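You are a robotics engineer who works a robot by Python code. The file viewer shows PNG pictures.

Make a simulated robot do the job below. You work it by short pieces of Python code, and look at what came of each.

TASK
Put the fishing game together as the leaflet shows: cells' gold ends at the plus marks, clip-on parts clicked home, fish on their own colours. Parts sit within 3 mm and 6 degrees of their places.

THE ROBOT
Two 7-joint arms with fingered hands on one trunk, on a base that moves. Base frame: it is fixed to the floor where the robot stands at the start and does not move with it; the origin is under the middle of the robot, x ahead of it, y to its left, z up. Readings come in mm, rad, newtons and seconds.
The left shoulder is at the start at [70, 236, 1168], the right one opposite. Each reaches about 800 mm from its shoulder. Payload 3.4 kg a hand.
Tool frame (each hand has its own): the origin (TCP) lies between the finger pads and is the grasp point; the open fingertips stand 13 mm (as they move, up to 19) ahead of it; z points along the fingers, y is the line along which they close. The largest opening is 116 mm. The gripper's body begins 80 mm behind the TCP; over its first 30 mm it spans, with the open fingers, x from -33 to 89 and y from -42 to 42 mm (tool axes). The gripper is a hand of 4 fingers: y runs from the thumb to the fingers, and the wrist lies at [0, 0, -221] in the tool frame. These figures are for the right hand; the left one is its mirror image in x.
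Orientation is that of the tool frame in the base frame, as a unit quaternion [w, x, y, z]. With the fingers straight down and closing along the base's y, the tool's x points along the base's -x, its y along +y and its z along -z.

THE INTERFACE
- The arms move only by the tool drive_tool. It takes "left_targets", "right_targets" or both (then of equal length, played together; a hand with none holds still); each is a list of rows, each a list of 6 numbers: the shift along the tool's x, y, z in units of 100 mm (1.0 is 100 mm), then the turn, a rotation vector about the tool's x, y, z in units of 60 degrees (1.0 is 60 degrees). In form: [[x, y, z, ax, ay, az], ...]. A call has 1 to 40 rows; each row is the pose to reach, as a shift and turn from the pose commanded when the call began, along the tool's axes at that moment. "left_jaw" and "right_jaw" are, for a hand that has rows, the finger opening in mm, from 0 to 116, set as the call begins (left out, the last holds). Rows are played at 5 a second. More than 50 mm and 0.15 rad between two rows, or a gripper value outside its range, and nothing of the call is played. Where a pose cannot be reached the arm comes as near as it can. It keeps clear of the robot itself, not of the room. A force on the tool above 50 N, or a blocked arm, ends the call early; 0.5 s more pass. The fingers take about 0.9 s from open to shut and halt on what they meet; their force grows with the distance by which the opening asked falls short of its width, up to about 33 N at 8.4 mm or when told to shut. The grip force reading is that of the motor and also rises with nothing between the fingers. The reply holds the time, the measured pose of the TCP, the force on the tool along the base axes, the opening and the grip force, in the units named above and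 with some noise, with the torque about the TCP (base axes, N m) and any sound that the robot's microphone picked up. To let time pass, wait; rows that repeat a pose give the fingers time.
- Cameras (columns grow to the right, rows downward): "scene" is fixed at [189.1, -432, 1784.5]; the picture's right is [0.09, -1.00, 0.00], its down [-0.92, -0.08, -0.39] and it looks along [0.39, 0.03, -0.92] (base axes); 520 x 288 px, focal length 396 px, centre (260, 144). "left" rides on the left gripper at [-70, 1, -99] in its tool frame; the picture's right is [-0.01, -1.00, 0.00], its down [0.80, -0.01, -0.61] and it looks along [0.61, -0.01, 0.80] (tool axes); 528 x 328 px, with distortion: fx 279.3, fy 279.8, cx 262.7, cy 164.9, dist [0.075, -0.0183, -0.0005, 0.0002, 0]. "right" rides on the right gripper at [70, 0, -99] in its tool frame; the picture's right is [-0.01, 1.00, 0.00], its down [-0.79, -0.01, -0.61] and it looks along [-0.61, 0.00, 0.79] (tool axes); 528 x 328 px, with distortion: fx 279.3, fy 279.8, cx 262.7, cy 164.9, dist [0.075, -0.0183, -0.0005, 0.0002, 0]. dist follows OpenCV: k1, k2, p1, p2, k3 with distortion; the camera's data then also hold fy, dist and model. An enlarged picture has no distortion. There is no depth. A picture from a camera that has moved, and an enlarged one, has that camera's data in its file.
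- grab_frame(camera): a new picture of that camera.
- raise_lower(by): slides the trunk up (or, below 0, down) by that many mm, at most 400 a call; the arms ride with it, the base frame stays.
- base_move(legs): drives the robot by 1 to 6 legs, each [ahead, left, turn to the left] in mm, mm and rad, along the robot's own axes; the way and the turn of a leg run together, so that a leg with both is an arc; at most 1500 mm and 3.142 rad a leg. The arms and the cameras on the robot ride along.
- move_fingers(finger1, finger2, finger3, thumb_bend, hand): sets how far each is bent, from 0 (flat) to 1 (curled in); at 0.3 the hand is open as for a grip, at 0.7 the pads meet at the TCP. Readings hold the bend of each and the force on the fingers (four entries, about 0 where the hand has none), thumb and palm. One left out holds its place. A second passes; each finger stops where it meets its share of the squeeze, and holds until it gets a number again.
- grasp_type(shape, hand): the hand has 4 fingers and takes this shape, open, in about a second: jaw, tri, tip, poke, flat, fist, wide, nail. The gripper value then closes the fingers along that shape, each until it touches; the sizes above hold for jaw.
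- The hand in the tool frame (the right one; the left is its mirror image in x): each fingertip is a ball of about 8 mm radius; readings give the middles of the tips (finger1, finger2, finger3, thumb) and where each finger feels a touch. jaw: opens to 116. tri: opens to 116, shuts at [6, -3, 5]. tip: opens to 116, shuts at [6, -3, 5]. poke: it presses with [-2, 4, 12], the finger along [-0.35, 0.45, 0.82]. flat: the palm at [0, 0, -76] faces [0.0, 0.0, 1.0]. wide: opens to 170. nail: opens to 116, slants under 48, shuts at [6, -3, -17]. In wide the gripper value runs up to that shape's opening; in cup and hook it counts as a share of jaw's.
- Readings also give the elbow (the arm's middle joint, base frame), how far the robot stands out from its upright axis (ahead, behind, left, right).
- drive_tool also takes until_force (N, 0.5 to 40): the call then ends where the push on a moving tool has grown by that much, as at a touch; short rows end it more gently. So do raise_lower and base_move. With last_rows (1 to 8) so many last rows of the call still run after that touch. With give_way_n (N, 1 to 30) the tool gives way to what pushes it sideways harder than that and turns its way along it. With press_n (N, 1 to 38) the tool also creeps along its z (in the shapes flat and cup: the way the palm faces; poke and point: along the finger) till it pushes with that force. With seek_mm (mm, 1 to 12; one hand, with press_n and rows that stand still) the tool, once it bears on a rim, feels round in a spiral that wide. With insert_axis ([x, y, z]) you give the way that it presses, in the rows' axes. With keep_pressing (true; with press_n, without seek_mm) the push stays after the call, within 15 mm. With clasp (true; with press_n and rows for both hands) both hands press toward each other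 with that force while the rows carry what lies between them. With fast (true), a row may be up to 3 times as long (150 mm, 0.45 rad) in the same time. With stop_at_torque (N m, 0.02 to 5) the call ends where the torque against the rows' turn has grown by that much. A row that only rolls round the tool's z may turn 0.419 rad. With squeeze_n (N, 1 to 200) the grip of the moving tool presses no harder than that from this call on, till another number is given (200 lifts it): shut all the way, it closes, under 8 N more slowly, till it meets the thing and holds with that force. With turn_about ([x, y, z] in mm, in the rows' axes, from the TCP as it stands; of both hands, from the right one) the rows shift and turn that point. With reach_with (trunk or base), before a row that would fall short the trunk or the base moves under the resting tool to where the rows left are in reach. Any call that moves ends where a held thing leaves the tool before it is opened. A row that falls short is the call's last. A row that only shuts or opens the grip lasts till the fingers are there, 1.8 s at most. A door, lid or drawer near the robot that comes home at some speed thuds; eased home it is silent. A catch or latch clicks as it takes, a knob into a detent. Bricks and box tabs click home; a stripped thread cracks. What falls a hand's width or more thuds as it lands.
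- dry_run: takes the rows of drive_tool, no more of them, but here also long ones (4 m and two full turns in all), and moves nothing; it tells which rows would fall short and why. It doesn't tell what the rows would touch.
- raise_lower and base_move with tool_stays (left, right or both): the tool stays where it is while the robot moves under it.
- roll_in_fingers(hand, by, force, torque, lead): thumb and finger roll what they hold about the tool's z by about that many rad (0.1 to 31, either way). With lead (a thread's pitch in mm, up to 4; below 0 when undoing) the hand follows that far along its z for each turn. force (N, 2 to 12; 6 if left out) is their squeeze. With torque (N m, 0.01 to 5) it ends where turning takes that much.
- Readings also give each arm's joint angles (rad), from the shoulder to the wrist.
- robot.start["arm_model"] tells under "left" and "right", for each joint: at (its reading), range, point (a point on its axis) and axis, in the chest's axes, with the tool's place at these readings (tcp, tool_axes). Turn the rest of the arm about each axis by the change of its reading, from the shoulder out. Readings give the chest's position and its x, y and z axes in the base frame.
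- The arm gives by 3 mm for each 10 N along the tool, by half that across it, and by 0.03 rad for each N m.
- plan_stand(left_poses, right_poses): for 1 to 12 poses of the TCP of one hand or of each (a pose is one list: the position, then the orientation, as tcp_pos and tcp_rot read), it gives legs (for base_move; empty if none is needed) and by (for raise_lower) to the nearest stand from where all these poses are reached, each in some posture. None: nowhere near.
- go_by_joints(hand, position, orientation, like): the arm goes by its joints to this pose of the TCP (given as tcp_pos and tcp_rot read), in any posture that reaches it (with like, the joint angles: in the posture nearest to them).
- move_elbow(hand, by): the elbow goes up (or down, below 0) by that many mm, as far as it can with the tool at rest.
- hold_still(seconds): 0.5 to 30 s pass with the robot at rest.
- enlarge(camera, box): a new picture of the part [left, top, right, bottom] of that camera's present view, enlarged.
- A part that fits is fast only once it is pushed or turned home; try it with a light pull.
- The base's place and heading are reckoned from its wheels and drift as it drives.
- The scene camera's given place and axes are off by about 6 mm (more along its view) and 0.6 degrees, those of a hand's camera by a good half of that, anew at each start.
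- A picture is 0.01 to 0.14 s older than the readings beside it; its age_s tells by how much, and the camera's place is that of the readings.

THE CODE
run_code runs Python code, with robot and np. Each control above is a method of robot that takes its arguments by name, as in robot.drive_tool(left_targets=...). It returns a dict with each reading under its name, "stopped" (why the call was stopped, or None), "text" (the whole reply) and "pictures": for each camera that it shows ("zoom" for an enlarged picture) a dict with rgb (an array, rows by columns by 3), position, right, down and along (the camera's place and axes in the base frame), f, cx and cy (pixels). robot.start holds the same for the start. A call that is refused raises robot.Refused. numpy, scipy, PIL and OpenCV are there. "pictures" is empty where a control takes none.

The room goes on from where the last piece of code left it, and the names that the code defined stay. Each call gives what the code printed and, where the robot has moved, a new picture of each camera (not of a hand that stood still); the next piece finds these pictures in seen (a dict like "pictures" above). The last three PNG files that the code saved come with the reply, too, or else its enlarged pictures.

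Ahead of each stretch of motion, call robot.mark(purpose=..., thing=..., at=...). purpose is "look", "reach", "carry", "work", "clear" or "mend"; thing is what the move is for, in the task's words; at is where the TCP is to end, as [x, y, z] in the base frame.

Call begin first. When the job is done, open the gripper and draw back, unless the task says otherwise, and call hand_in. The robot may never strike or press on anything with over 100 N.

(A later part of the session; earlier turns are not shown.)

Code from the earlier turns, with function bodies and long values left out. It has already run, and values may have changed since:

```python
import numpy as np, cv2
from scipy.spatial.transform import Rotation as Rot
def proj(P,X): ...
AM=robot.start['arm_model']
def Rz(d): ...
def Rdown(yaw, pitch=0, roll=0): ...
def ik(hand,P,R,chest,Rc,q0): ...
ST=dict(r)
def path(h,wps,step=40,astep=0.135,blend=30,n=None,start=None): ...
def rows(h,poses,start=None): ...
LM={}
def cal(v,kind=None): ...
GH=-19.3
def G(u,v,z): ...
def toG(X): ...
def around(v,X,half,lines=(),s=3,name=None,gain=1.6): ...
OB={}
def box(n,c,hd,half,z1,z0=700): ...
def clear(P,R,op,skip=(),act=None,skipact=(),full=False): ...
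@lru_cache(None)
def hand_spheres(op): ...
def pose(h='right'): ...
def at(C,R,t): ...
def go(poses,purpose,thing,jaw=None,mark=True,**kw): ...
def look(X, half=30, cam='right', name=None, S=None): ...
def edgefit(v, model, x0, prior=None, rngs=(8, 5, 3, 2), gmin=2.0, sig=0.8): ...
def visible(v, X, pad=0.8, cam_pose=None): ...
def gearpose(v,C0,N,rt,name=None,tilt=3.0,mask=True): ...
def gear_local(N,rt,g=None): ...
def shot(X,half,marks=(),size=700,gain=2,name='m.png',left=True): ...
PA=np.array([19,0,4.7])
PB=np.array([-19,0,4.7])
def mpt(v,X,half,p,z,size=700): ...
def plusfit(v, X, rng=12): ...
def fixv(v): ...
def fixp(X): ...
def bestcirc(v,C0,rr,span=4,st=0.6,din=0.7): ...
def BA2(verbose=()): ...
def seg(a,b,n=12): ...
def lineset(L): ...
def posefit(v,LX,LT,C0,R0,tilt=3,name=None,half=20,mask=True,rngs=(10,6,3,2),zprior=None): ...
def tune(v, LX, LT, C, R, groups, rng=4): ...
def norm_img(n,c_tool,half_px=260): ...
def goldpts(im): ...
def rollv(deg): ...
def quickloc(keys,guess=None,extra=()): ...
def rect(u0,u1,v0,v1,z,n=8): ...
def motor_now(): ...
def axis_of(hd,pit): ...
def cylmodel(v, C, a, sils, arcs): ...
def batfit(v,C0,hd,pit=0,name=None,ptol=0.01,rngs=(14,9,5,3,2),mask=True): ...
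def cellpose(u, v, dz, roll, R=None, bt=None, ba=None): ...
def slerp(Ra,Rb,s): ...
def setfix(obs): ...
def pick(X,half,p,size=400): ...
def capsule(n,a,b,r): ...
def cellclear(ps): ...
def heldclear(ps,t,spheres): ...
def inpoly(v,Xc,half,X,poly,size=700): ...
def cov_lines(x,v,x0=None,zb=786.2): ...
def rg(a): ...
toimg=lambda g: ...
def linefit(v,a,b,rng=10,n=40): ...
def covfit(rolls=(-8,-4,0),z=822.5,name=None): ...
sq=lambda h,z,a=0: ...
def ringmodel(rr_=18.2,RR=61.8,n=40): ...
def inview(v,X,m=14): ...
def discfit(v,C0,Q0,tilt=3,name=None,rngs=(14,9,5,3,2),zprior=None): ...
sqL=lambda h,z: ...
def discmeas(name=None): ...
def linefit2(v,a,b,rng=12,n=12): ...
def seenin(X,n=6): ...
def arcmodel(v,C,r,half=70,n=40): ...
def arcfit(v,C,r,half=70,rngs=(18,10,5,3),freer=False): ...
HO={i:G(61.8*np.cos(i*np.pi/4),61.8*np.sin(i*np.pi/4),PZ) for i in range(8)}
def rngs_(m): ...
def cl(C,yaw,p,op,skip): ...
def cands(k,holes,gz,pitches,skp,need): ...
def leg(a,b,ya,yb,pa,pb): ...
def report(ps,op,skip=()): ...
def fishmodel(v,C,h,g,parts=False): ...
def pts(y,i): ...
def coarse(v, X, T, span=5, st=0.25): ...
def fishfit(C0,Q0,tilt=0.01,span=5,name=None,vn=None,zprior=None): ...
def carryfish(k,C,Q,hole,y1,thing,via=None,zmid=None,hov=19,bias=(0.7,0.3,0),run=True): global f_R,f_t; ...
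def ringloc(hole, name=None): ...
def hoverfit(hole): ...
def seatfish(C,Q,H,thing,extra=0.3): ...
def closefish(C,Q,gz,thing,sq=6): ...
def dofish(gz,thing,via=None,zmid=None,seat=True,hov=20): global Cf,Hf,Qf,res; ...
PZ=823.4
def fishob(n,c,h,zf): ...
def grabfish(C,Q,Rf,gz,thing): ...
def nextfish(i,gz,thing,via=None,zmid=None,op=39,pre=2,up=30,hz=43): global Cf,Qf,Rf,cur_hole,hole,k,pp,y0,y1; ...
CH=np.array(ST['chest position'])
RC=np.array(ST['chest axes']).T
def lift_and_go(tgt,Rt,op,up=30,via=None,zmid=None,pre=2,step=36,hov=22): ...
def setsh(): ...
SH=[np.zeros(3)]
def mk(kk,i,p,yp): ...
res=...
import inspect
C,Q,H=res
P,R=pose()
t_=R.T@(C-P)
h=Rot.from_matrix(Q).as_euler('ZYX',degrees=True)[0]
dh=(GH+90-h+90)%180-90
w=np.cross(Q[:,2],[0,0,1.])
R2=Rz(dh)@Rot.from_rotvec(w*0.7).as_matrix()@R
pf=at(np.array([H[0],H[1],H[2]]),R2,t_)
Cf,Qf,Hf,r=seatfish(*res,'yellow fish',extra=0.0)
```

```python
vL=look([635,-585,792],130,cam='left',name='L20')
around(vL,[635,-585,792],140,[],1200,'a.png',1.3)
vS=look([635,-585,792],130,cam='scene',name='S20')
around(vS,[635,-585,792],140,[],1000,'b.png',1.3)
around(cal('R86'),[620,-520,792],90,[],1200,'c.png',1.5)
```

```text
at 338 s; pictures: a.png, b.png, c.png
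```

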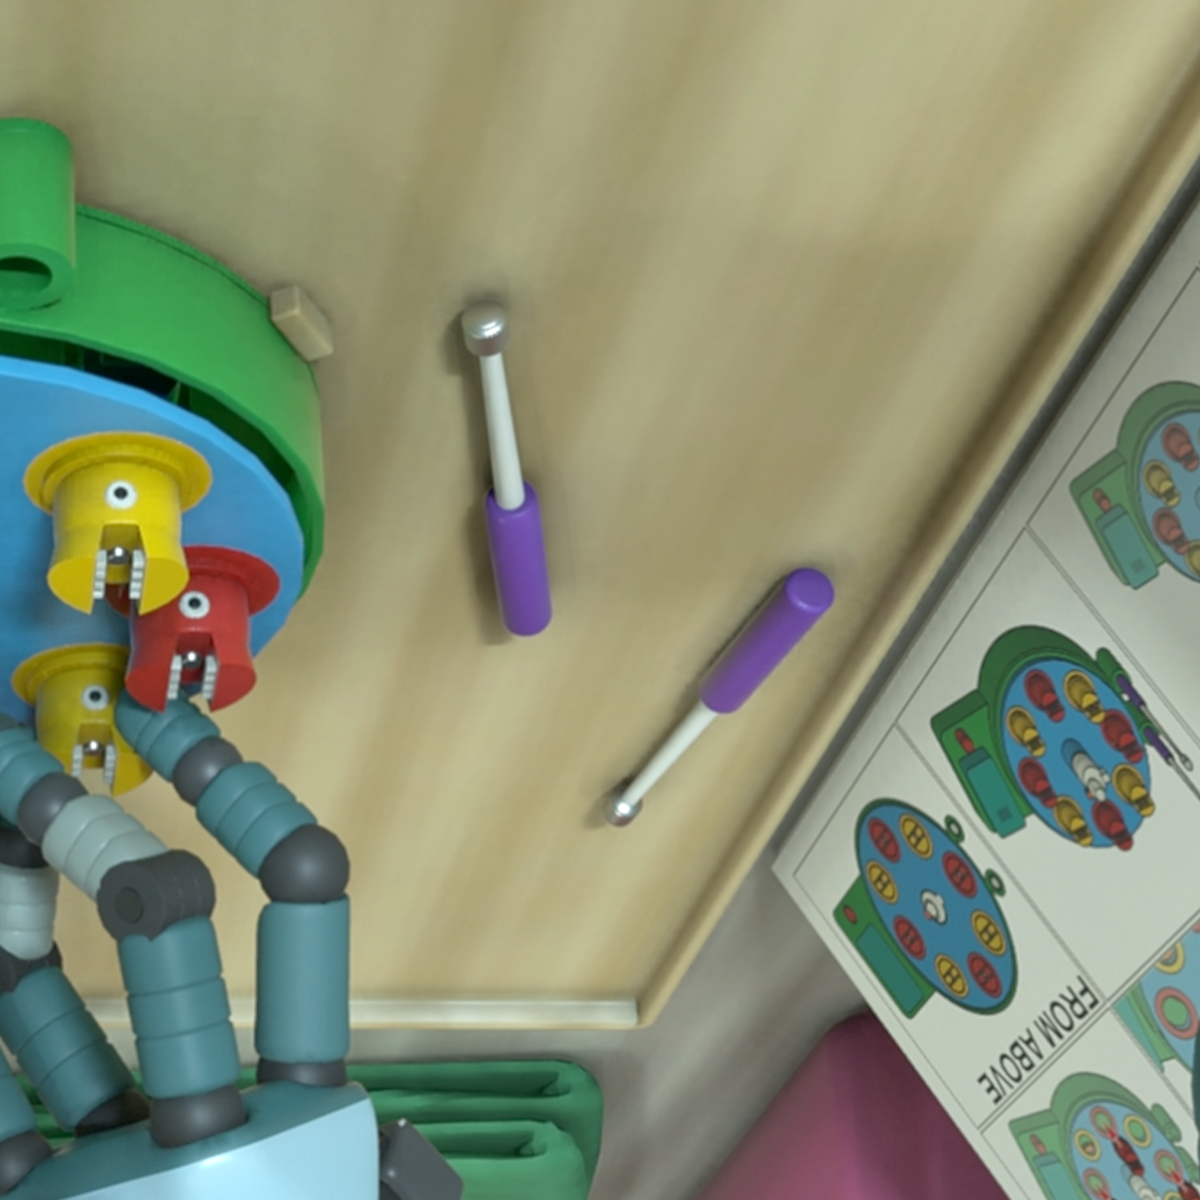

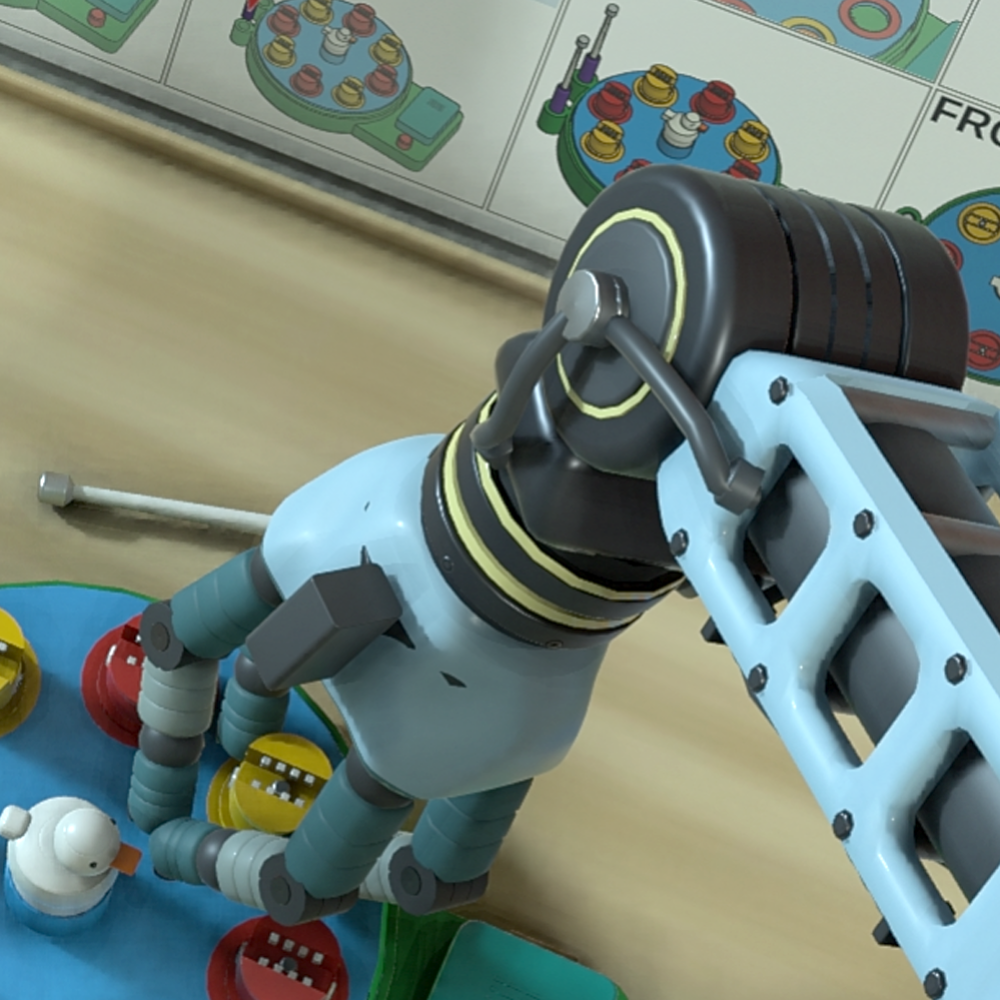

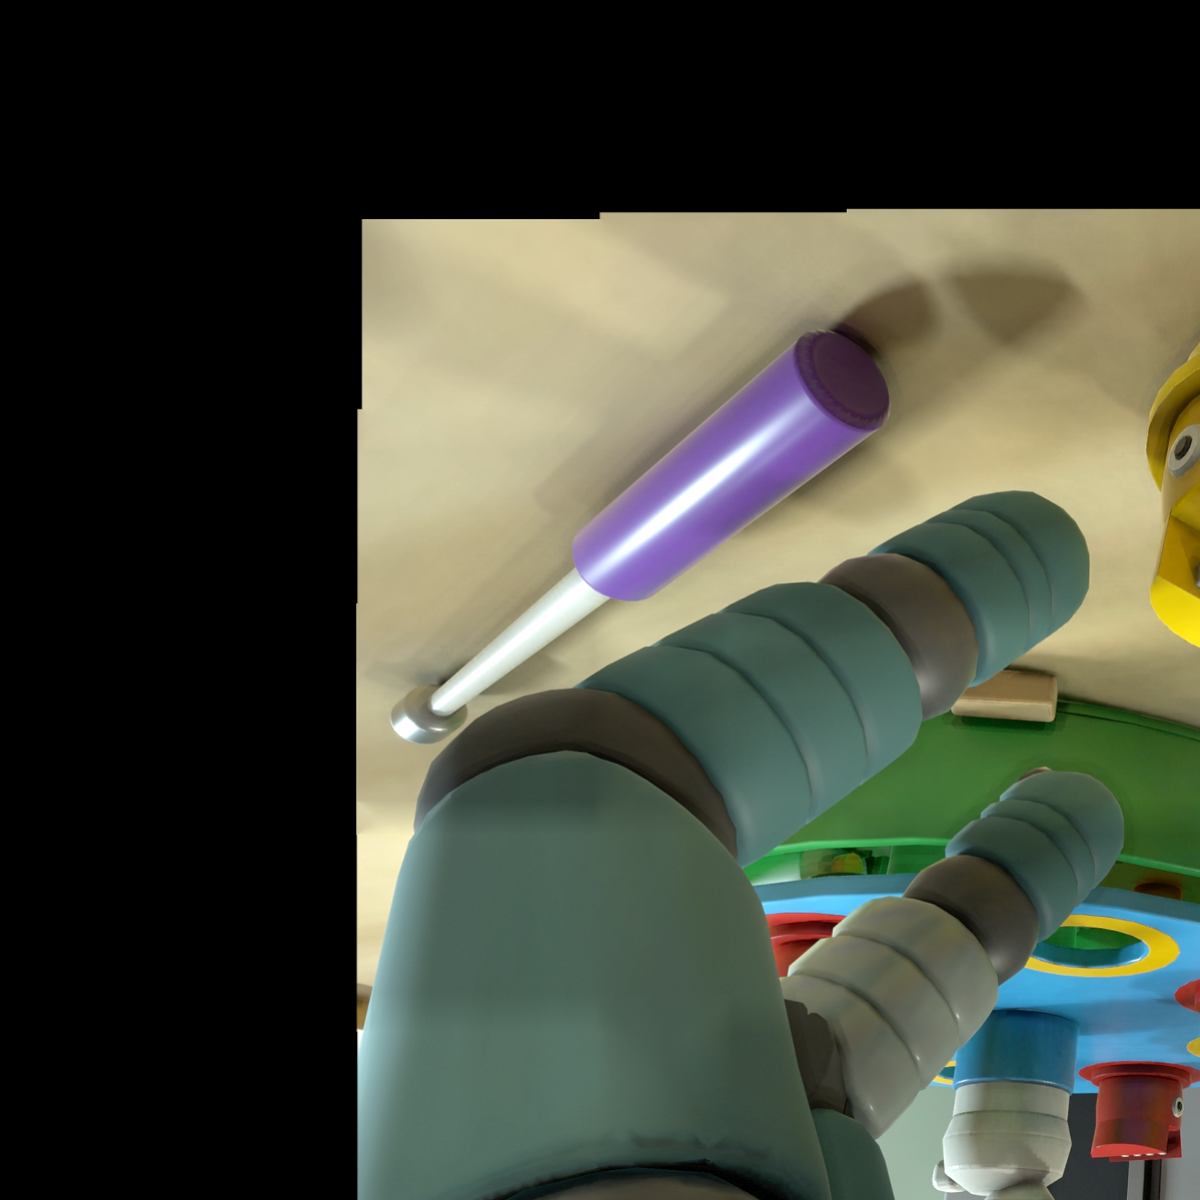

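```python
FZ=786.2
def rodmodel(v,E,a,g):
    # E: centre of the handle's end; a: handle end -> tip ; g=(rh,Lh,rs,Ltot,rt,Lt)
    rh,Lh,rs,Lt_,rt,lt=g
    return cylmodel(v,E,a,[(3,Lh-3,rh,30),(Lh+12,Lt_-lt-8,rs,20)],[])
# silhouettes of rodA in R86 and L20
E0=np.array([615.6,-585.4,FZ+6]); hd0=85
for nm in ['R86','R87','L20','L14']:
    v=cal(nm)
    def mod(y):
        a=axis_of(y[1],y[4]); E=E0+Rz(hd0)@np.array([0,y[0],0]); E[2]=FZ+y[2]
        return cylmodel(v,E,a,[(5,48,y[2],30),(72,112,y[3],20)],[])
    X0=mod([0,85,6,2.5,-0.4])[0]; p=proj(v,X0); Hh,Wd=v['rgb'].shape[:2]
    if not ((p[:,0]>0)&(p[:,1]>0)&(p[:,0]<Wd)&(p[:,1]<Hh)).all(): print(nm,'partly out'); continue
    y,e=edgefit(v,mod,[0,85,6,2.5,-0.4],lambda y:[(y[4]+0.4)*5],(14,9,5,3,2)); print(nm,y,e,v['position'])
    if nm in('R86','L20'):
        a=axis_of(y[1],y[4]); E=E0+Rz(hd0)@np.array([0,y[0],0]); E[2]=FZ+y[2]
        t=np.linspace(0,2*np.pi,40)[:,None]; s=np.cross(a,[0,0,1]); u_=np.cross(s,a)
        cs=[E+a*x+r_*(np.cos(t)*s+np.sin(t)*u_) for x,r_ in [(0,y[2]),(55,y[2]),(122,5),(130,5)]]
        around(v,E+a*50,75,[mod(y)[0]]+cs,1200,'a.png' if nm=='R86' else 'b.png',1.4)
```

```text
R86 [-0.85 85.18  6.01  1.55 -0.38] 0.9251565467996123 [ 645.12 -676.28  887.24]
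R87 partly out
L20 [-1.74 84.39  6.03  2.47 -0.4 ] 0.21070482340743285 [ 695.72   51.72 1122.74]
L14 [-1.8  84.46  5.93  2.42 -0.4 ] 0.272402780266755 [ 695.42   51.21 1123.44]
at 338 s; pictures: a.png, b.png
```

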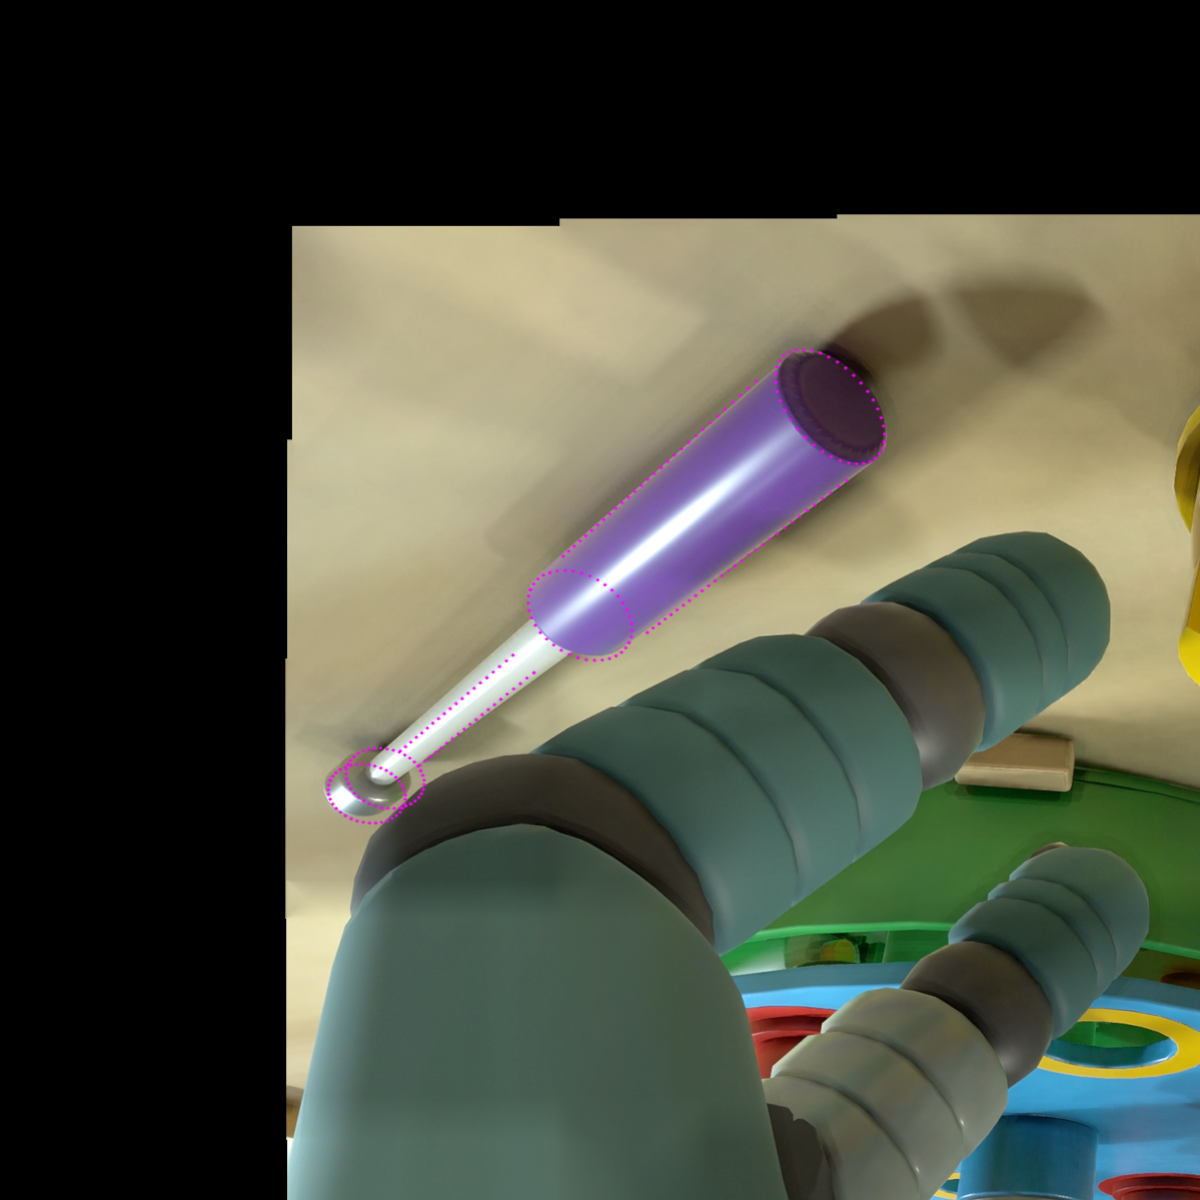

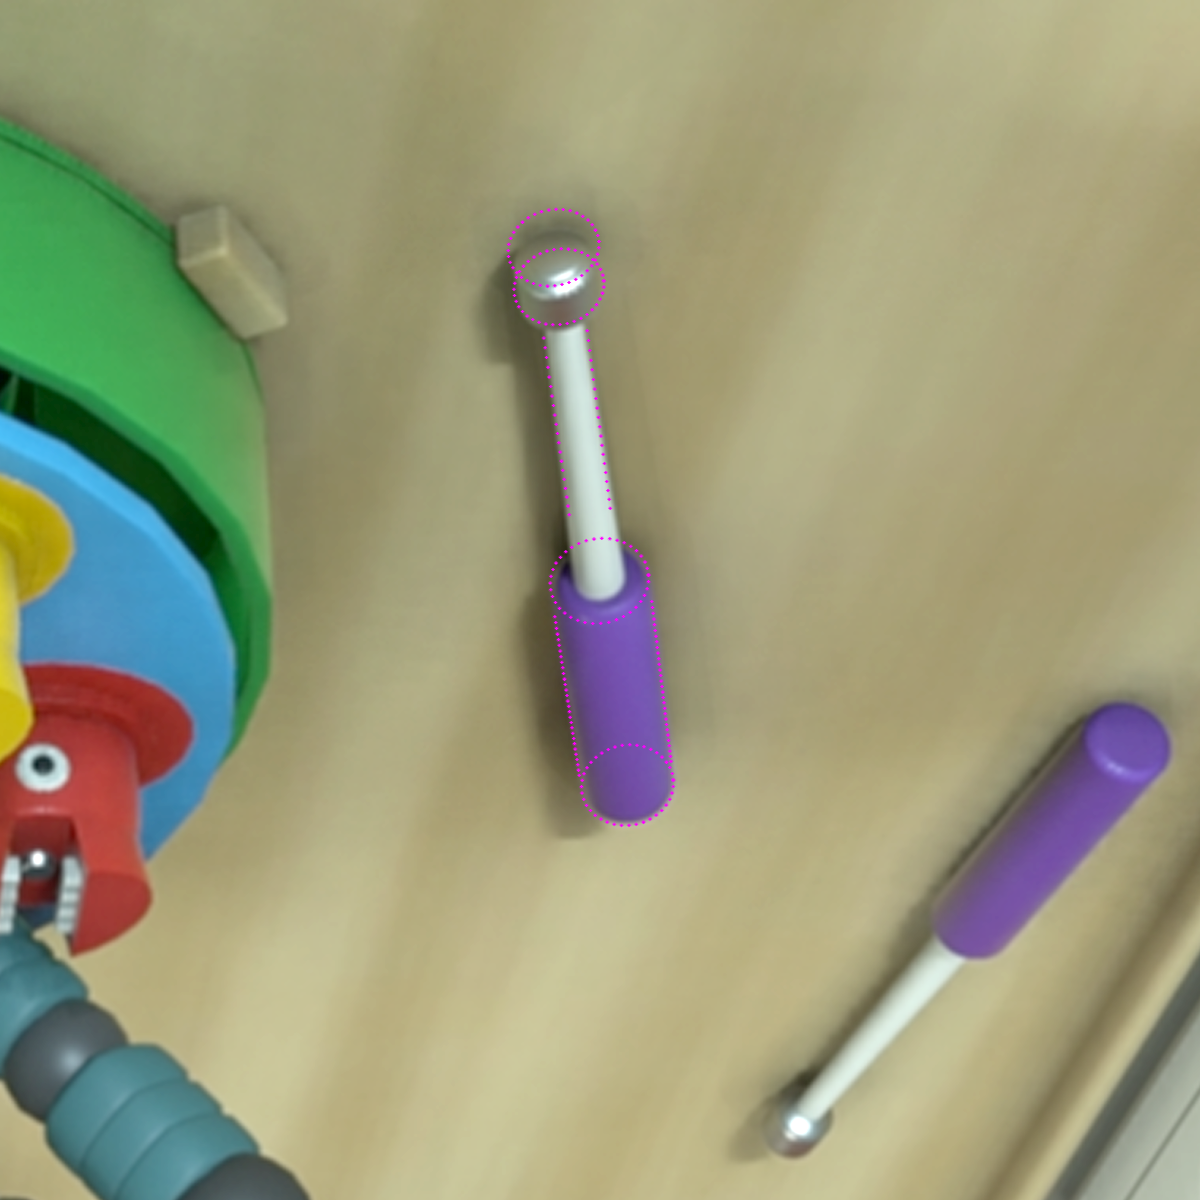

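```python
print(PB,PA,CH,ST['right'].keys() if 'right' in ST else ST.keys())
print(np.array(AM['right']['range']).round(2).tolist())
def rodfit(v,E0,hd0,pit0=-0.4,name=None,ptol=0.05,rngs=(14,9,5,3,2),mask=True,zfix=True,shaft=True):
    S=[(3,51,6.0,30)]; 
    def full(y):
        a=axis_of(y[3],y[4]); X,T=cylmodel(v,y[:3],a,S,[])
        return X,T
    return None
def rodB_fit(v,E0,hd0):
    # lying rod: side silhouettes of the handle + tapering shaft, end circle
    def mod(y):
        a=axis_of(y[2],-0.4); E=np.array([y[0],y[1],FZ+6])
        X,T=cylmodel(v,E,a,[(5,50,6,30),(64,66,2.75,3),(84,86,2.4,3),(104,106,2.05,3)],[])
        # outline of the end facing away/toward the camera
        w=v['position']-E; front=(w@a)<0
        X2,T2=cylmodel(v,E,a,[],[(0.5,-5.8 if front else 5.8,60,14)])
        return np.vstack([X,X2]),np.vstack([T,T2])
    y,e=edgefit(v,mod,[E0[0],E0[1],hd0],None,(14,9,5,3,2)); return y,e,mod(y)[0]
for nm,E0,h in [('L20',(680.1,-592.5),242.7),('L14',(680.1,-592.5),242.7),('L20',(617,-585.4),84.5),('R86',(616.5,-585.4),85)]:
    y,e,X=rodB_fit(cal(nm),E0,h); print(nm,y,e)
    if nm=='L20' and h>200: around(cal(nm),[660,-630,792],60,[X],900,'a.png',1.4)
```

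```text
[-19.    0.    4.7] [19.   0.   4.7] [ 268.8 -155.  1167.2] dict_keys(['stopped', 'text', 't', 'left_tcp_pos', 'left_tcp_rot', 'left_wrist_force', 'left_ft_torque', 'left_gripper_width', 'left_grasp_force', 'left_shape', 'left_bend', 'left_finger forces', 'left_fingertips', 'left_joint angles', 'left_elbow', 'right_tcp_pos', 'right_tcp_rot', 'right_wrist_force', 'right_ft_torque', 'right_gripper_width', 'right_grasp_force', 'right_shape', 'right_bend', 'right_finger forces', 'right_fingertips', 'right_joint angles', 'right_elbow', 'trunk travel left (down, up)', 'robot x, y, heading', 'stands out', 'chest position', 'chest axes', 'pictures', "left joints allow a turn about the tool's z of", "right joints allow a turn about the tool's z of", 'right_touch', 'left_mean force', 'right_mean force', 'stopped in row 5 (right hand)', 'heard', 'stopped in row 7 (right hand)', 'stopped in row 9 (right hand)', 'stopped in row 12 (right hand)', 'stopped in row 10 (right hand)', 'stopped in row 8 (right hand)'])
[[-1.15, 2.97], [-0.4, 2.57], [-2.57, 2.57], [0.03, 2.51], [-2.86, 2.86], [-2.01, 2.01], [-3.0, 3.0]]
L20 [ 681.22 -593.62  243.29] 0.429402118391201
L14 [ 681.53 -594.91  240.8 ] 0.7362399867661217
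L20 [ 617.35 -585.67   84.4 ] 0.23343894619234046
R86 [ 616.14 -586.42   84.59] 0.22157352066721045
at 338 s; pictures: a.png
```

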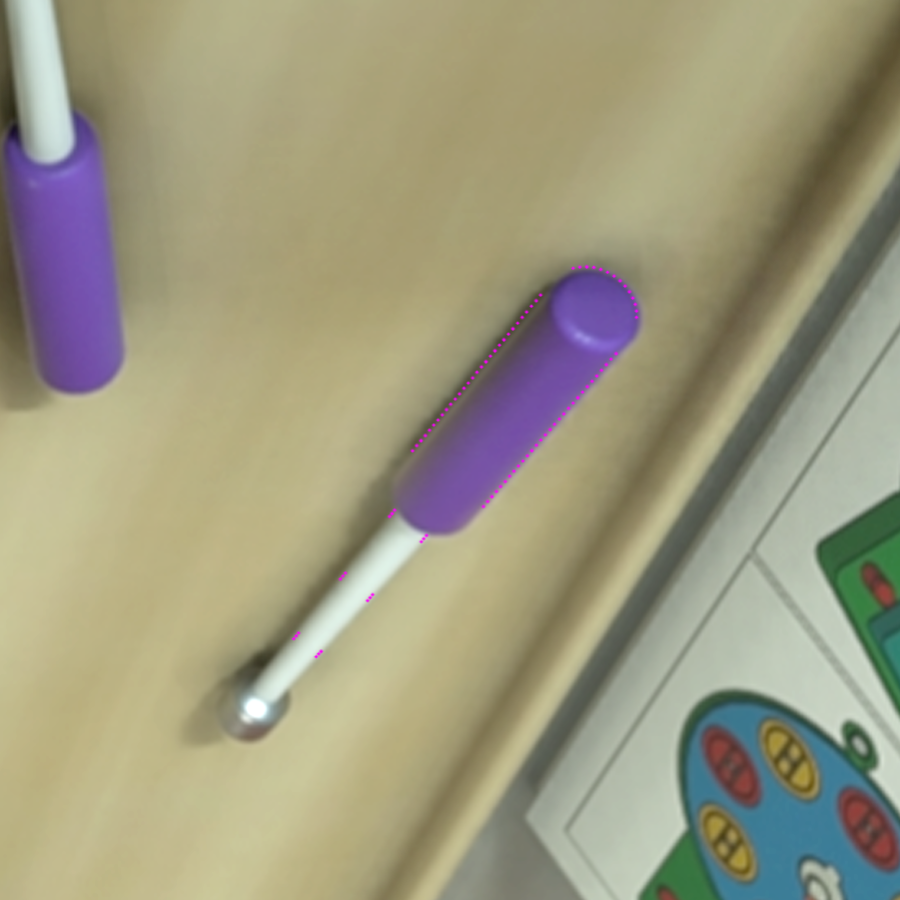

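```python
RODS={'rodA':(np.array([616.2,-586.2,FZ+6]),84.6),'rodB':(np.array([680.2,-594,FZ+6]),243.2)}
fishob('F7',HO[7],GH+90,PZ)
qn=np.array(ST['right_joint angles']); lo,hi=np.array(AM['right']['range']).T
print(ST['chest position'],ST['trunk travel left (down, up)'])
H1=np.array(LM['hold1'],float);H2=np.array(LM['hold2'],float); print(H1,H2,toG(H1),toG(H2))
def ikbest(P,R,dz,q0s):
    o=[]
    for q0 in q0s:
        q,e,el=ik('right',P,R,CH+[0,0,dz],RC,np.array(q0,float)); o.append((e>1.5,-np.minimum(q-lo,hi-q).min(),e,q,el))
    o.sort(key=lambda t:t[:2]); return o[0]
def pickpose(rod,pair,p,g=46):
    E,h=RODS[rod]; X=E+axis_of(h,0)*g+[0,0,3.5]
    return at(X,Rdown(h+180,p),PA) if pair=='A' else at(X,Rdown(h,-p),PB)
def placepose(Hh,pair,p,yaw,z=836):
    X=np.array([Hh[0],Hh[1],z]); 
    return at(X,Rdown(yaw,p-90),PA) if pair=='A' else at(X,Rdown(yaw,90-p),PB)
q0s=[qn,qn*[1,1,1,1,1,1,0]+[0,0,0,0,0,0,2],qn*[1,1,1,1,1,1,0]+[0,0,0,0,0,0,-2]]
for rod,pair,ps_ in [('rodB','A',(36,42,47)),('rodB','B',(45,60)),('rodA','A',(36,42,47)),('rodA','B',(40,50,60))]:
    for p in ps_:
        P,R=pickpose(rod,pair,p); c=[x for x in clear(P+[0,0,2],R,24,full=True,skip=('floor',))][:2]
        S,tag=hand_spheres(24); X=S[:,:3]@R.T+P; m=np.isin(tag,['palm','cam','rear','wrist']); fl=(X[m,2]-S[m,3]).min()-FZ
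        for dz in (115,60):
            b=ikbest(P,R,dz,q0s); print(rod,pair,p,dz,'err',round(b[2],1),'margin',round(-b[1],2),b[3].round(2),'floor',round(fl),c)
```

```text
[269.0, -156.3, 1283.4] [-790.0, 150.0]
[ 554.54 -384.72  812.91] [ 509.4  -368.94  812.85] [ 23.67  96.36 812.91] [-24.15  96.33 812.85]
rodB A 36 115 err 0.0 margin 0.48 [ 0.86  0.6  -1.11  0.51 -1.2   1.21 -0.32] floor 42 [(-0.7, 'rim1', 'At'), (4.8, 'rodB', 'At')]
rodB A 36 60 err 0.0 margin 0.84 [ 1.    0.83 -1.41  0.88 -1.    1.13 -0.15] floor 42 [(-0.7, 'rim1', 'At'), (4.8, 'rodB', 'At')]
rodB A 42 115 err 3.5 margin 0.16 [ 0.9   0.47 -0.98  0.2  -1.2   1.32 -0.52] floor 31 [(-0.8, 'rim1', 'At'), (4.8, 'rodB', 'At')]
rodB A 42 60 err 0.0 margin 0.71 [ 0.84  0.76 -1.04  0.75 -1.14  1.27 -0.23] floor 31 [(-0.8, 'rim1', 'At'), (4.8, 'rodB', 'At')]
rodB A 47 115 err 11.0 margin 0.16 [ 0.88  0.49 -0.94  0.2  -1.15  1.34 -0.56] floor 21 [(-0.9, 'rim1', 'At'), (4.8, 'rodB', 'At')]
rodB A 47 60 err 0.0 margin 0.56 [ 0.85  0.7  -0.99  0.59 -1.09  1.35 -0.34] floor 21 [(-0.9, 'rim1', 'At'), (4.8, 'rodB', 'At')]
rodB B 45 115 err 7.9 margin 0.16 [ 0.9   0.49 -1.04  0.2  -1.09  1.33  2.59] floor 52 [(-0.9, 'rim1', 'Bt'), (4.8, 'rodB', 'Bt')]
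rodB B 45 60 err 0.0 margin 0.18 [ 0.91  0.75 -1.22  0.66 -0.94  1.27  2.82] floor 52 [(-0.9, 'rim1', 'Bt'), (4.8, 'rodB', 'Bt')]
rodB B 60 115 err 32.5 margin 0.16 [ 0.82  0.52 -0.91  0.2  -0.96  1.4   2.49] floor 26 [(-1.3, 'rim1', 'Bt'), (4.8, 'rodB', 'Bt')]
rodB B 60 60 err 12.7 margin 0.16 [ 0.9   0.55 -0.91  0.2  -0.99  1.53  2.55] floor 26 [(-1.3, 'rim1', 'Bt'), (4.8, 'rodB', 'Bt')]
rodA A 36 115 err 0.0 margin 0.53 [ 1.15  0.47 -1.95  1.39 -2.3   1.48 -2.15] floor 42 [(-0.7, 'disc', 'Af'), (1.3, 'wall', 'Af')]
rodA A 36 60 err 0.0 margin 0.45 [ 1.4   0.5  -2.12  1.58 -2.12  1.48 -2.08] floor 42 [(-0.7, 'disc', 'Af'), (1.3, 'wall', 'Af')]
rodA A 42 115 err 0.0 margin 0.47 [ 1.15  0.39 -2.    1.34 -2.32  1.54 -2.1 ] floor 31 [(-3.7, 'disc', 'Af'), (-1.2, 'wall', 'Af')]
rodA A 42 60 err 0.0 margin 0.39 [ 1.4   0.41 -2.17  1.53 -2.12  1.54 -2.03] floor 31 [(-3.7, 'disc', 'Af'), (-1.2, 'wall', 'Af')]
rodA A 47 115 err 0.0 margin 0.42 [ 1.14  0.32 -2.05  1.28 -2.33  1.59 -2.07] floor 21 [(-6.5, 'disc', 'Af'), (-3.3, 'wall', 'Af')]
rodA A 47 60 err 0.0 margin 0.35 [ 1.39  0.34 -2.21  1.48 -2.12  1.59 -1.99] floor 21 [(-6.5, 'disc', 'Af'), (-3.3, 'wall', 'Af')]
rodA B 40 115 err 0.0 margin 0.46 [ 1.23  0.38 -2.1   1.36 -2.22  1.46  1.07] floor 60 [(-2.6, 'disc', 'Bf'), (-0.4, 'wall', 'Bf')]
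rodA B 40 60 err 0.0 margin 0.43 [ 1.34  0.47 -2.06  1.55 -2.19  1.58  1.06] floor 60 [(-2.6, 'disc', 'Bf'), (-0.4, 'wall', 'Bf')]
rodA B 50 115 err 0.0 margin 0.38 [ 1.2   0.24 -2.18  1.23 -2.23  1.57  1.13] floor 44 [(-8.3, 'disc', 'Bf'), (-4.5, 'wall', 'Bf')]
rodA B 50 60 err 0.0 margin 0.33 [ 1.33  0.33 -2.15  1.45 -2.2   1.68  1.13] floor 44 [(-8.3, 'disc', 'Bf'), (-4.5, 'wall', 'Bf')]
rodA B 60 115 err 0.0 margin 0.31 [ 1.13  0.09 -2.26  1.05 -2.23  1.66  1.14] floor 26 [(-11.4, 'disc', 'Bf'), (-9.0, 'wall', 'Bf')]
rodA B 60 60 err 0.0 margin 0.23 [ 1.29  0.19 -2.23  1.32 -2.19  1.77  1.17] floor 26 [(-11.4, 'disc', 'Bf'), (-9.0, 'wall', 'Bf')]
at 338 s; pictures: none, as the robot has not moved
```

```python
def pickpose(rod,pair,p,g=47,phi=0,off=0,zb=9.5):
    E,h=RODS[rod]; a=axis_of(h,0); s=np.cross(a,[0,0,1.]); Rr=Rot.from_rotvec(a*np.radians(phi)).as_matrix()
    up=Rr@np.array([0,0,1.]); k=(zb-6+14*abs(np.sin(np.radians(phi))))/up[2]
    X=E+a*g+up*k+s*off
    return at(X,Rr@Rdown(h+180,p),PA) if pair=='A' else at(X,Rr@Rdown(h,-p),PB)
for p in (30,34,38):
    for phi in (0,4,7):
        P,R=pickpose('rodA','B',p,phi=phi); print('A',p,phi,clear(P,R,21,full=True,skip=('floor','rodA')))
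for p in (34,38):
    for phi in (0,4):
        P,R=pickpose('rodB','A',p,phi=phi); print('B',p,phi,clear(P,R,21,full=True,skip=('floor','rodB')))
p=35
for nm,Hh in (('h1',H1),('h2',H2)):
    for pair,yaws in (('A',range(-20,181,20)),('B',range(140,341,20))):
        for yaw in yaws:
            P,R=placepose(Hh,pair,p,yaw,838); op=(12,0) if pair=='A' else (0,12)
            b=ikbest(P,R,115,q0s); print(nm,pair,yaw,'err',round(b[2],1),'mg',round(-b[1],2),b[3].round(2),clear(P,R,op,full=True)[:3])
```

```text
A 30 0 [(0.7, 'disc', 'Bf'), (2.2, 'wall', 'Bf'), (6.4, 'F0', 'Bf'), (26.8, 'F7', 'Bf')]
A 30 4 [(5.0, 'disc', 'Bf'), (6.3, 'wall', 'Bf'), (9.1, 'F0', 'Bf'), (29.9, 'F7', 'Bf')]
A 30 7 [(8.3, 'disc', 'Bf'), (9.4, 'wall', 'Bf'), (10.9, 'F0', 'Bf'), (32.4, 'F7', 'Bf')]
A 34 0 [(-1.2, 'disc', 'Bf'), (0.7, 'wall', 'Bf'), (4.6, 'F0', 'Bf'), (27.3, 'F7', 'Bf')]
A 34 4 [(3.3, 'disc', 'Bf'), (4.8, 'wall', 'Bf'), (7.2, 'F0', 'Bf'), (30.6, 'F7', 'Bf')]
A 34 7 [(6.6, 'disc', 'Bf'), (7.9, 'wall', 'Bf'), (9.0, 'F0', 'Bf'), (32.9, 'F7', 'Bf')]
A 38 0 [(-3.3, 'disc', 'Bf'), (-0.8, 'wall', 'Bf'), (3.0, 'F0', 'Bf'), (26.4, 'F7', 'Af')]
A 38 4 [(1.5, 'disc', 'Bf'), (3.2, 'wall', 'Bf'), (5.5, 'F0', 'Bf'), (31.1, 'F7', 'Bf')]
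A 38 7 [(4.8, 'disc', 'Bf'), (6.3, 'wall', 'Bf'), (7.4, 'F0', 'Bf'), (33.6, 'F7', 'Bf')]
B 34 0 [(-0.5, 'rim1', 'At'), (16.4, 'leaflet', 'Af'), (34.2, 'rodA', 'Bt'), (92.6, 'wall', 'Bf')]
B 34 4 [(1.3, 'rim1', 'At'), (20.9, 'leaflet', 'Af'), (32.1, 'rodA', 'Bt'), (88.1, 'wall', 'Bf')]
B 38 0 [(-0.5, 'rim1', 'At'), (15.7, 'leaflet', 'Af'), (35.3, 'rodA', 'Bt'), (94.2, 'wall', 'Bf')]
B 38 4 [(1.2, 'rim1', 'At'), (20.2, 'leaflet', 'Af'), (33.2, 'rodA', 'Bt'), (89.7, 'wall', 'Bf')]
h1 A -20 err 7.4 mg 0.11 [ 0.95 -0.09 -1.46  0.2  -1.58  1.89  1.88] [(-1.6, 'wall', 'Bf'), (2.2, 'disc', 'Bf'), (2.4, 'F1', 'Af')]
h1 A 0 err 12.7 mg 0.09 [ 0.96 -0.21 -1.6   0.2  -1.7   1.92  1.69] [(4.9, 'hold1', 'Bt'), (6.4, 'disc', 'At'), (9.2, 'wall', 'Bt')]
h1 A 20 err 9.5 mg 0.08 [ 0.94 -0.32 -1.73  0.2  -1.83  1.92  1.5 ] [(4.9, 'hold1', 'Bt'), (7.0, 'disc', 'At'), (12.4, 'floor', 'Bt')]
h1 A 40 err 0.0 mg 0.07 [ 0.92 -0.33 -1.88  0.38 -1.92  1.93  1.41] [(4.9, 'hold1', 'Bt'), (9.7, 'disc', 'At'), (12.4, 'floor', 'Bt')]
h1 A 60 err 0.0 mg 0.09 [ 1.   -0.22 -2.06  0.84 -1.92  1.92  1.46] [(4.9, 'hold1', 'Bt'), (12.4, 'floor', 'Bt'), (12.6, 'disc', 'At')]
h1 A 80 err 0.0 mg 0.11 [ 1.06 -0.17 -2.17  1.16 -2.04  1.89  1.44] [(4.9, 'hold1', 'Bt'), (8.6, 'disc', 'At'), (12.4, 'F2', 'At')]
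h1 A 100 err 0.0 mg 0.15 [ 1.12 -0.14 -2.3   1.43 -2.2   1.86  1.41] [(4.9, 'hold1', 'Bt'), (6.5, 'hold2', 'Bf'), (6.6, 'disc', 'At')]
h1 A 120 err 0.0 mg 0.12 [ 1.18 -0.11 -2.45  1.67 -2.4   1.81  1.38] [(-4.9, 'hold2', 'Bf'), (4.6, 'F2', 'At'), (4.9, 'hold1', 'Bt')]
h1 A 140 err 0.0 mg 0.01 [ 1.13  0.08 -2.48  1.87 -2.85  1.83  1.16] [(-6.6, 'hold2', 'Bt'), (-5.8, 'wall', 'Bf'), (-3.7, 'disc', 'Bf')]
h1 A 160 err 0.0 mg 0.46 [ 0.24  0.74 -1.56  2.    2.4   1.33  0.2 ] [(-14.7, 'disc', 'Bf'), (-9.3, 'F3', 'Bf'), (-9.3, 'wall', 'Bt')]
h1 A 180 err 0.0 mg 0.46 [ 0.6   0.92 -1.93  2.06  2.37  1.06  0.3 ] [(-18.9, 'disc', 'Bt'), (-17.4, 'F2', 'Bf'), (-11.5, 'F3', 'Bf')]
h1 B 140 err 0.0 mg 0.24 [ 0.93  0.2  -1.5   0.54 -1.25  1.77 -0.94] [(-12.5, 'disc', 'Af'), (-9.2, 'F1', 'Af'), (-8.9, 'wall', 'At')]
h1 B 160 err 7.4 mg 0.11 [ 0.95 -0.09 -1.44  0.2  -1.6   1.9  -1.26] [(-1.6, 'wall', 'Af'), (2.2, 'disc', 'Af'), (2.4, 'F1', 'Bf')]
h1 B 180 err 12.7 mg 0.09 [ 0.96 -0.21 -1.56  0.2  -1.74  1.92 -1.45] [(4.9, 'hold1', 'At'), (6.4, 'disc', 'Bt'), (9.2, 'wall', 'At')]
h1 B 200 err 9.5 mg 0.08 [ 0.94 -0.32 -1.73  0.2  -1.84  1.92 -1.64] [(4.9, 'hold1', 'At'), (7.0, 'disc', 'Bt'), (12.4, 'floor', 'At')]
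h1 B 220 err 0.0 mg 0.07 [ 0.93 -0.33 -1.92  0.38 -1.87  1.92 -1.73] [(4.9, 'hold1', 'At'), (9.7, 'disc', 'Bt'), (12.4, 'floor', 'At')]
h1 B 240 err 0.0 mg 0.1 [ 1.02 -0.22 -2.09  0.84 -1.88  1.9  -1.68] [(4.9, 'hold1', 'At'), (12.4, 'floor', 'At'), (12.6, 'disc', 'Bt')]
h1 B 260 err 0.0 mg 0.14 [ 1.09 -0.19 -2.22  1.16 -1.98  1.86 -1.68] [(4.9, 'hold1', 'At'), (8.6, 'disc', 'Bt'), (12.4, 'F2', 'Bt')]
h1 B 280 err 0.0 mg 0.2 [ 1.17 -0.18 -2.37  1.43 -2.11  1.81 -1.69] [(4.9, 'hold1', 'At'), (6.5, 'hold2', 'Af'), (6.6, 'disc', 'Bt')]
h1 B 300 err 0.0 mg 0.26 [-0.46 -0.15 -0.66  1.67 -1.37 -1.28  0.02] [(-4.9, 'hold2', 'Af'), (4.6, 'F2', 'Bt'), (4.9, 'hold1', 'At')]
h1 B 320 err 0.0 mg 0.55 [-0.51  0.15 -0.72  1.87 -1.21 -1.08 -0.12] [(-6.6, 'hold2', 'At'), (-5.8, 'wall', 'Af'), (-3.7, 'disc', 'Af')]
h1 B 340 err 0.0 mg 0.51 [-0.28  0.62 -1.    2.   -0.93 -1.05 -0.07] [(-14.7, 'disc', 'Af'), (-9.3, 'F3', 'Af'), (-9.3, 'wall', 'At')]
h2 A -20 err 0.0 mg 0.24 [ 0.97  0.21 -1.71  0.81 -1.27  1.77  2.18] [(-15.2, 'disc', 'Bf'), (-10.3, 'F1', 'Bf'), (-9.3, 'wall', 'Bt')]
h2 A 0 err 0.0 mg 0.12 [ 0.96  0.03 -1.72  0.7  -1.49  1.89  1.98] [(-6.7, 'wall', 'Bf'), (-6.4, 'hold1', 'Bt'), (-5.1, 'disc', 'Bf')]
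h2 A 20 err 0.0 mg 0.07 [ 0.96 -0.08 -1.81  0.73 -1.65  1.94  1.82] [(-5.3, 'hold1', 'Bt'), (4.1, 'F2', 'At'), (4.9, 'hold2', 'Bt')]
h2 A 40 err 0.0 mg 0.05 [ 0.97 -0.12 -1.93  0.88 -1.77  1.95  1.72] [(4.9, 'hold2', 'Bt'), (5.4, 'hold1', 'Bf'), (6.6, 'disc', 'At')]
h2 A 60 err 0.0 mg 0.05 [ 1.   -0.14 -2.06  1.08 -1.89  1.95  1.65] [(4.9, 'hold2', 'Bt'), (8.4, 'disc', 'At'), (12.3, 'F2', 'At')]
h2 A 80 err 0.0 mg 0.06 [ 1.03 -0.14 -2.18  1.31 -2.02  1.94  1.59] [(4.9, 'hold2', 'Bt'), (12.3, 'disc', 'At'), (12.4, 'floor', 'Bt')]
h2 A 100 err 0.0 mg 0.08 [ 1.07 -0.15 -2.32  1.53 -2.18  1.93  1.54] [(4.9, 'hold2', 'Bt'), (10.0, 'disc', 'At'), (12.4, 'floor', 'Bt')]
h2 A 120 err 0.0 mg 0.09 [ 1.12 -0.16 -2.48  1.74 -2.37  1.9   1.5 ] [(4.9, 'hold2', 'Bt'), (7.2, 'disc', 'At'), (12.4, 'floor', 'Bt')]
h2 A 140 err 0.0 mg 0.01 [ 1.05  0.04 -2.51  1.91 -2.85  1.95  1.24] [(4.9, 'hold2', 'Bt'), (6.4, 'disc', 'At'), (9.8, 'wall', 'Bt')]
h2 A 160 err 0.0 mg 0.48 [ 0.08  0.75 -1.55  2.04  2.26  1.37  0.21] [(-0.4, 'wall', 'Bf'), (2.9, 'F3', 'Af'), (3.8, 'disc', 'Bf')]
h2 A 180 err 0.0 mg 0.41 [ 0.42  0.96 -1.88  2.1   2.24  1.11  0.28] [(-12.1, 'disc', 'Bf'), (-9.7, 'wall', 'Bt'), (-7.4, 'F3', 'Bf')]
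h2 B 140 err 0.0 mg 0.39 [ 0.91  0.44 -1.59  1.01 -1.17  1.62 -0.75] [(-18.9, 'disc', 'At'), (-17.8, 'F2', 'Af'), (-11.5, 'F1', 'Af')]
h2 B 160 err 0.0 mg 0.21 [ 0.94  0.22 -1.63  0.81 -1.34  1.8  -0.96] [(-15.2, 'disc', 'Af'), (-10.3, 'F1', 'Af'), (-9.3, 'wall', 'At')]
h2 B 180 err 0.0 mg 0.11 [ 0.95  0.03 -1.7   0.7  -1.51  1.9  -1.16] [(-6.7, 'wall', 'Af'), (-6.4, 'hold1', 'At'), (-5.1, 'disc', 'Af')]
h2 B 200 err 0.0 mg 0.07 [ 0.96 -0.08 -1.82  0.73 -1.64  1.94 -1.32] [(-5.3, 'hold1', 'At'), (4.1, 'F2', 'Bt'), (4.9, 'hold2', 'At')]
h2 B 220 err 0.0 mg 0.06 [ 0.98 -0.13 -1.95  0.88 -1.74  1.94 -1.42] [(4.9, 'hold2', 'At'), (5.4, 'hold1', 'Af'), (6.6, 'disc', 'Bt')]
h2 B 240 err 0.0 mg 0.07 [ 1.02 -0.15 -2.09  1.08 -1.85  1.93 -1.49] [(4.9, 'hold2', 'At'), (8.4, 'disc', 'Bt'), (12.3, 'F2', 'Bt')]
h2 B 260 err 0.0 mg 0.1 [ 1.07 -0.17 -2.23  1.31 -1.96  1.91 -1.53] [(4.9, 'hold2', 'At'), (12.3, 'disc', 'Bt'), (12.4, 'floor', 'At')]
h2 B 280 err 0.0 mg 0.14 [ 1.13 -0.2  -2.39  1.53 -2.09  1.87 -1.56] [(4.9, 'hold2', 'At'), (6.4, 'rim3', 'cam'), (10.0, 'disc', 'Bt')]
h2 B 300 err 0.0 mg 0.31 [-0.58 -0.09 -0.73  1.74 -1.43 -1.31  0.1 ] [(4.9, 'hold2', 'At'), (7.2, 'disc', 'Bt'), (12.4, 'floor', 'At')]
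h2 B 320 err 0.0 mg 0.53 [-0.62  0.2  -0.78  1.91 -1.31 -1.11 -0.02] [(4.9, 'hold2', 'At'), (6.4, 'disc', 'Bt'), (9.8, 'wall', 'At')]
h2 B 340 err 0.0 mg 0.47 [-0.42  0.64 -1.01  2.04 -1.08 -1.06 -0.  ] [(-0.4, 'wall', 'Af'), (2.9, 'F3', 'Bf'), (3.8, 'disc', 'Af')]
at 338 s; pictures: none, as the robot has not moved
```

```python
f=OB['rim1']
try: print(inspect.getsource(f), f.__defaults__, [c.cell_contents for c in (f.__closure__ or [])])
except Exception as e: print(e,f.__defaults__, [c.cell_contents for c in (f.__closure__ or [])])
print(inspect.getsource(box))
E,h=RODS['rodB']; X=E+axis_of(h,0)*47; print(toG(X))
us=np.arange(215,260,0.5)
for z in (790,800,805,810,815):
    d=f(np.array([G(u,toG(X)[1],z) for u in us])); print(z,us[d<=0][[0,-1]] if (d<=0).any() else None)
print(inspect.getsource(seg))
```

```text
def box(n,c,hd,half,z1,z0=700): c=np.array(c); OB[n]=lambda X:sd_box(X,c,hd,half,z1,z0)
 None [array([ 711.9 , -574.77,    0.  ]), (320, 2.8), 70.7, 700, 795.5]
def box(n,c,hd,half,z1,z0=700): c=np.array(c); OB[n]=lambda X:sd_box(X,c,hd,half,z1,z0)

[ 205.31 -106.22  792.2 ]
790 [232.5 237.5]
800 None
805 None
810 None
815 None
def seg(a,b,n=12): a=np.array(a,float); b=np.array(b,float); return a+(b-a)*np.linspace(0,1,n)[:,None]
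at 338 s; pictures: none, as the robot has not moved
```

```python
setsh(); print(SH[0])
Pg,Rg=pickpose('rodB','A',37,g=47,phi=0)
tgt=Pg+Rg@PA+[0,0,18]
ps=lift_and_go(tgt,Rg,33,up=36,hov=18)
ok=report(ps,33)
print([np.round(toG(p_+r_@PA)).tolist() for p_,r_ in ps])
# later poses
def chain(poses):
    t=robot.dry_run(right_targets=rows('right',poses))['text']; return t
for yaw in (85,100):
    Pp,Rp=placepose(H1,'A',37,yaw,836)
    seq=[ps[3],ps[-1],(Pg,Rg),(Pg+[0,0,60],Rg)]+path('right',[(Pp+[0,0,45],Rp),(Pp,Rp)],step=60,astep=0.25,start=(Pg+[0,0,60],Rg))
    print(yaw,len(seq),chain(seq))
```

```text
[0.64 0.33 0.01]
13 [(3.1, 'F7'), (3.4, 'F7'), (6.6, 'F7'), (26.6, 'duckends'), (31.6, 'F7'), (35.8, 'F7'), (44.0, 'F7'), (55.1, 'F7'), (66.4, 'F7'), (49.1, 'rodB'), (34.0, 'rodB'), (18.8, 'rim1'), (9.1, 'rim1')]
[[42.0, -43.0, 837.0], [43.0, -43.0, 838.0], [43.0, -43.0, 854.0], [49.0, -45.0, 882.0], [65.0, -52.0, 885.0], [84.0, -59.0, 885.0], [103.0, -67.0, 885.0], [121.0, -74.0, 883.0], [145.0, -83.0, 871.0], [170.0, -93.0, 855.0], [194.0, -102.0, 839.0], [205.0, -106.0, 823.0], [205.0, -106.0, 814.0]]
85 13 every row is in reach
right fingertips at the last pose, as now bent (base frame): [[539.0, -383.0, 838.0], [550.0, -360.0, 808.0], [561.0, -361.0, 808.0], [574.0, -385.0, 838.0]]
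100 13 every row is in reach
right fingertips at the last pose, as now bent (base frame): [[539.0, -387.0, 838.0], [544.0, -362.0, 808.0], [555.0, -360.0, 808.0], [574.0, -380.0, 838.0]]
at 338 s; pictures: scene
```

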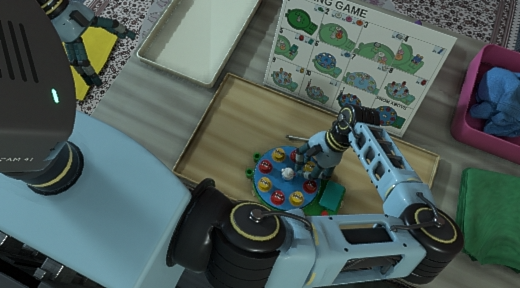

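```python
r=go(ps[:2],'clear','yellow fish',jaw=33)
if r['stopped'] is None and max(r['right_finger forces'][:5])<1:
    r=go(ps[2:],'reach','fishing rod')
    E,h=RODS['rodB']
    v=look(E+axis_of(h,0)*40,50,name='R90')
    around(v,E+axis_of(h,0)*40,50,[seg(G(232.5,-160,795.5),G(232.5,-40,795.5),40),seg(G(232.5,-160,786.2),G(232.5,-40,786.2),40)],1000,'a.png',1.6)
```

```text
t 339.5 stop None P [ 518.65 -508.74  851.84] yaw/pitch/roll [117.53  25.88  -0.57] F [0.4, -0.3, -0.8] w 33.6 gf 0.0
  q [0.923, 1.058, -1.48, 1.662, -1.473, 1.236, -0.337] el [295.5, -656.8, 1189.9] tips [[18.5, 25.1, 4.7], [-18.6, 25.2, 4.8], [-19.4, -24.0, 5.2], [19.1, -26.1, 3.8]] ff [0.1, 0.0, 0.0, 0.0, 0.0, 0.1]
  >> right joints allow a turn about the tool's z of: [3.316, -2.618]
  err [-0.92  0.37  1.16] [-0.19 -0.02  0.  ]
t 342.3 stop None P [ 666.98 -625.79  827.67] yaw/pitch/roll [62.95 37.22  0.31] F [-0.3, -0.9, -0.2] w 33.6 gf 0.0
  q [0.915, 0.7, -1.292, 0.661, -1.035, 1.161, -0.265] el [370.5, -613.6, 1152.5] tips [[18.5, 25.1, 4.7], [-18.6, 25.2, 4.8], [-19.4, -24.0, 5.2], [19.1, -26.1, 3.8]] ff [0.0, 0.1, 0.1, 0.0, 0.0, 0.1]
  >> right joints allow a turn about the tool's z of: [3.316, -2.618]
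  err [ 2.41 -0.86 -1.22] [ 0.31  0.12 -0.07]
at 342 s; pictures: scene, right, a.png
```

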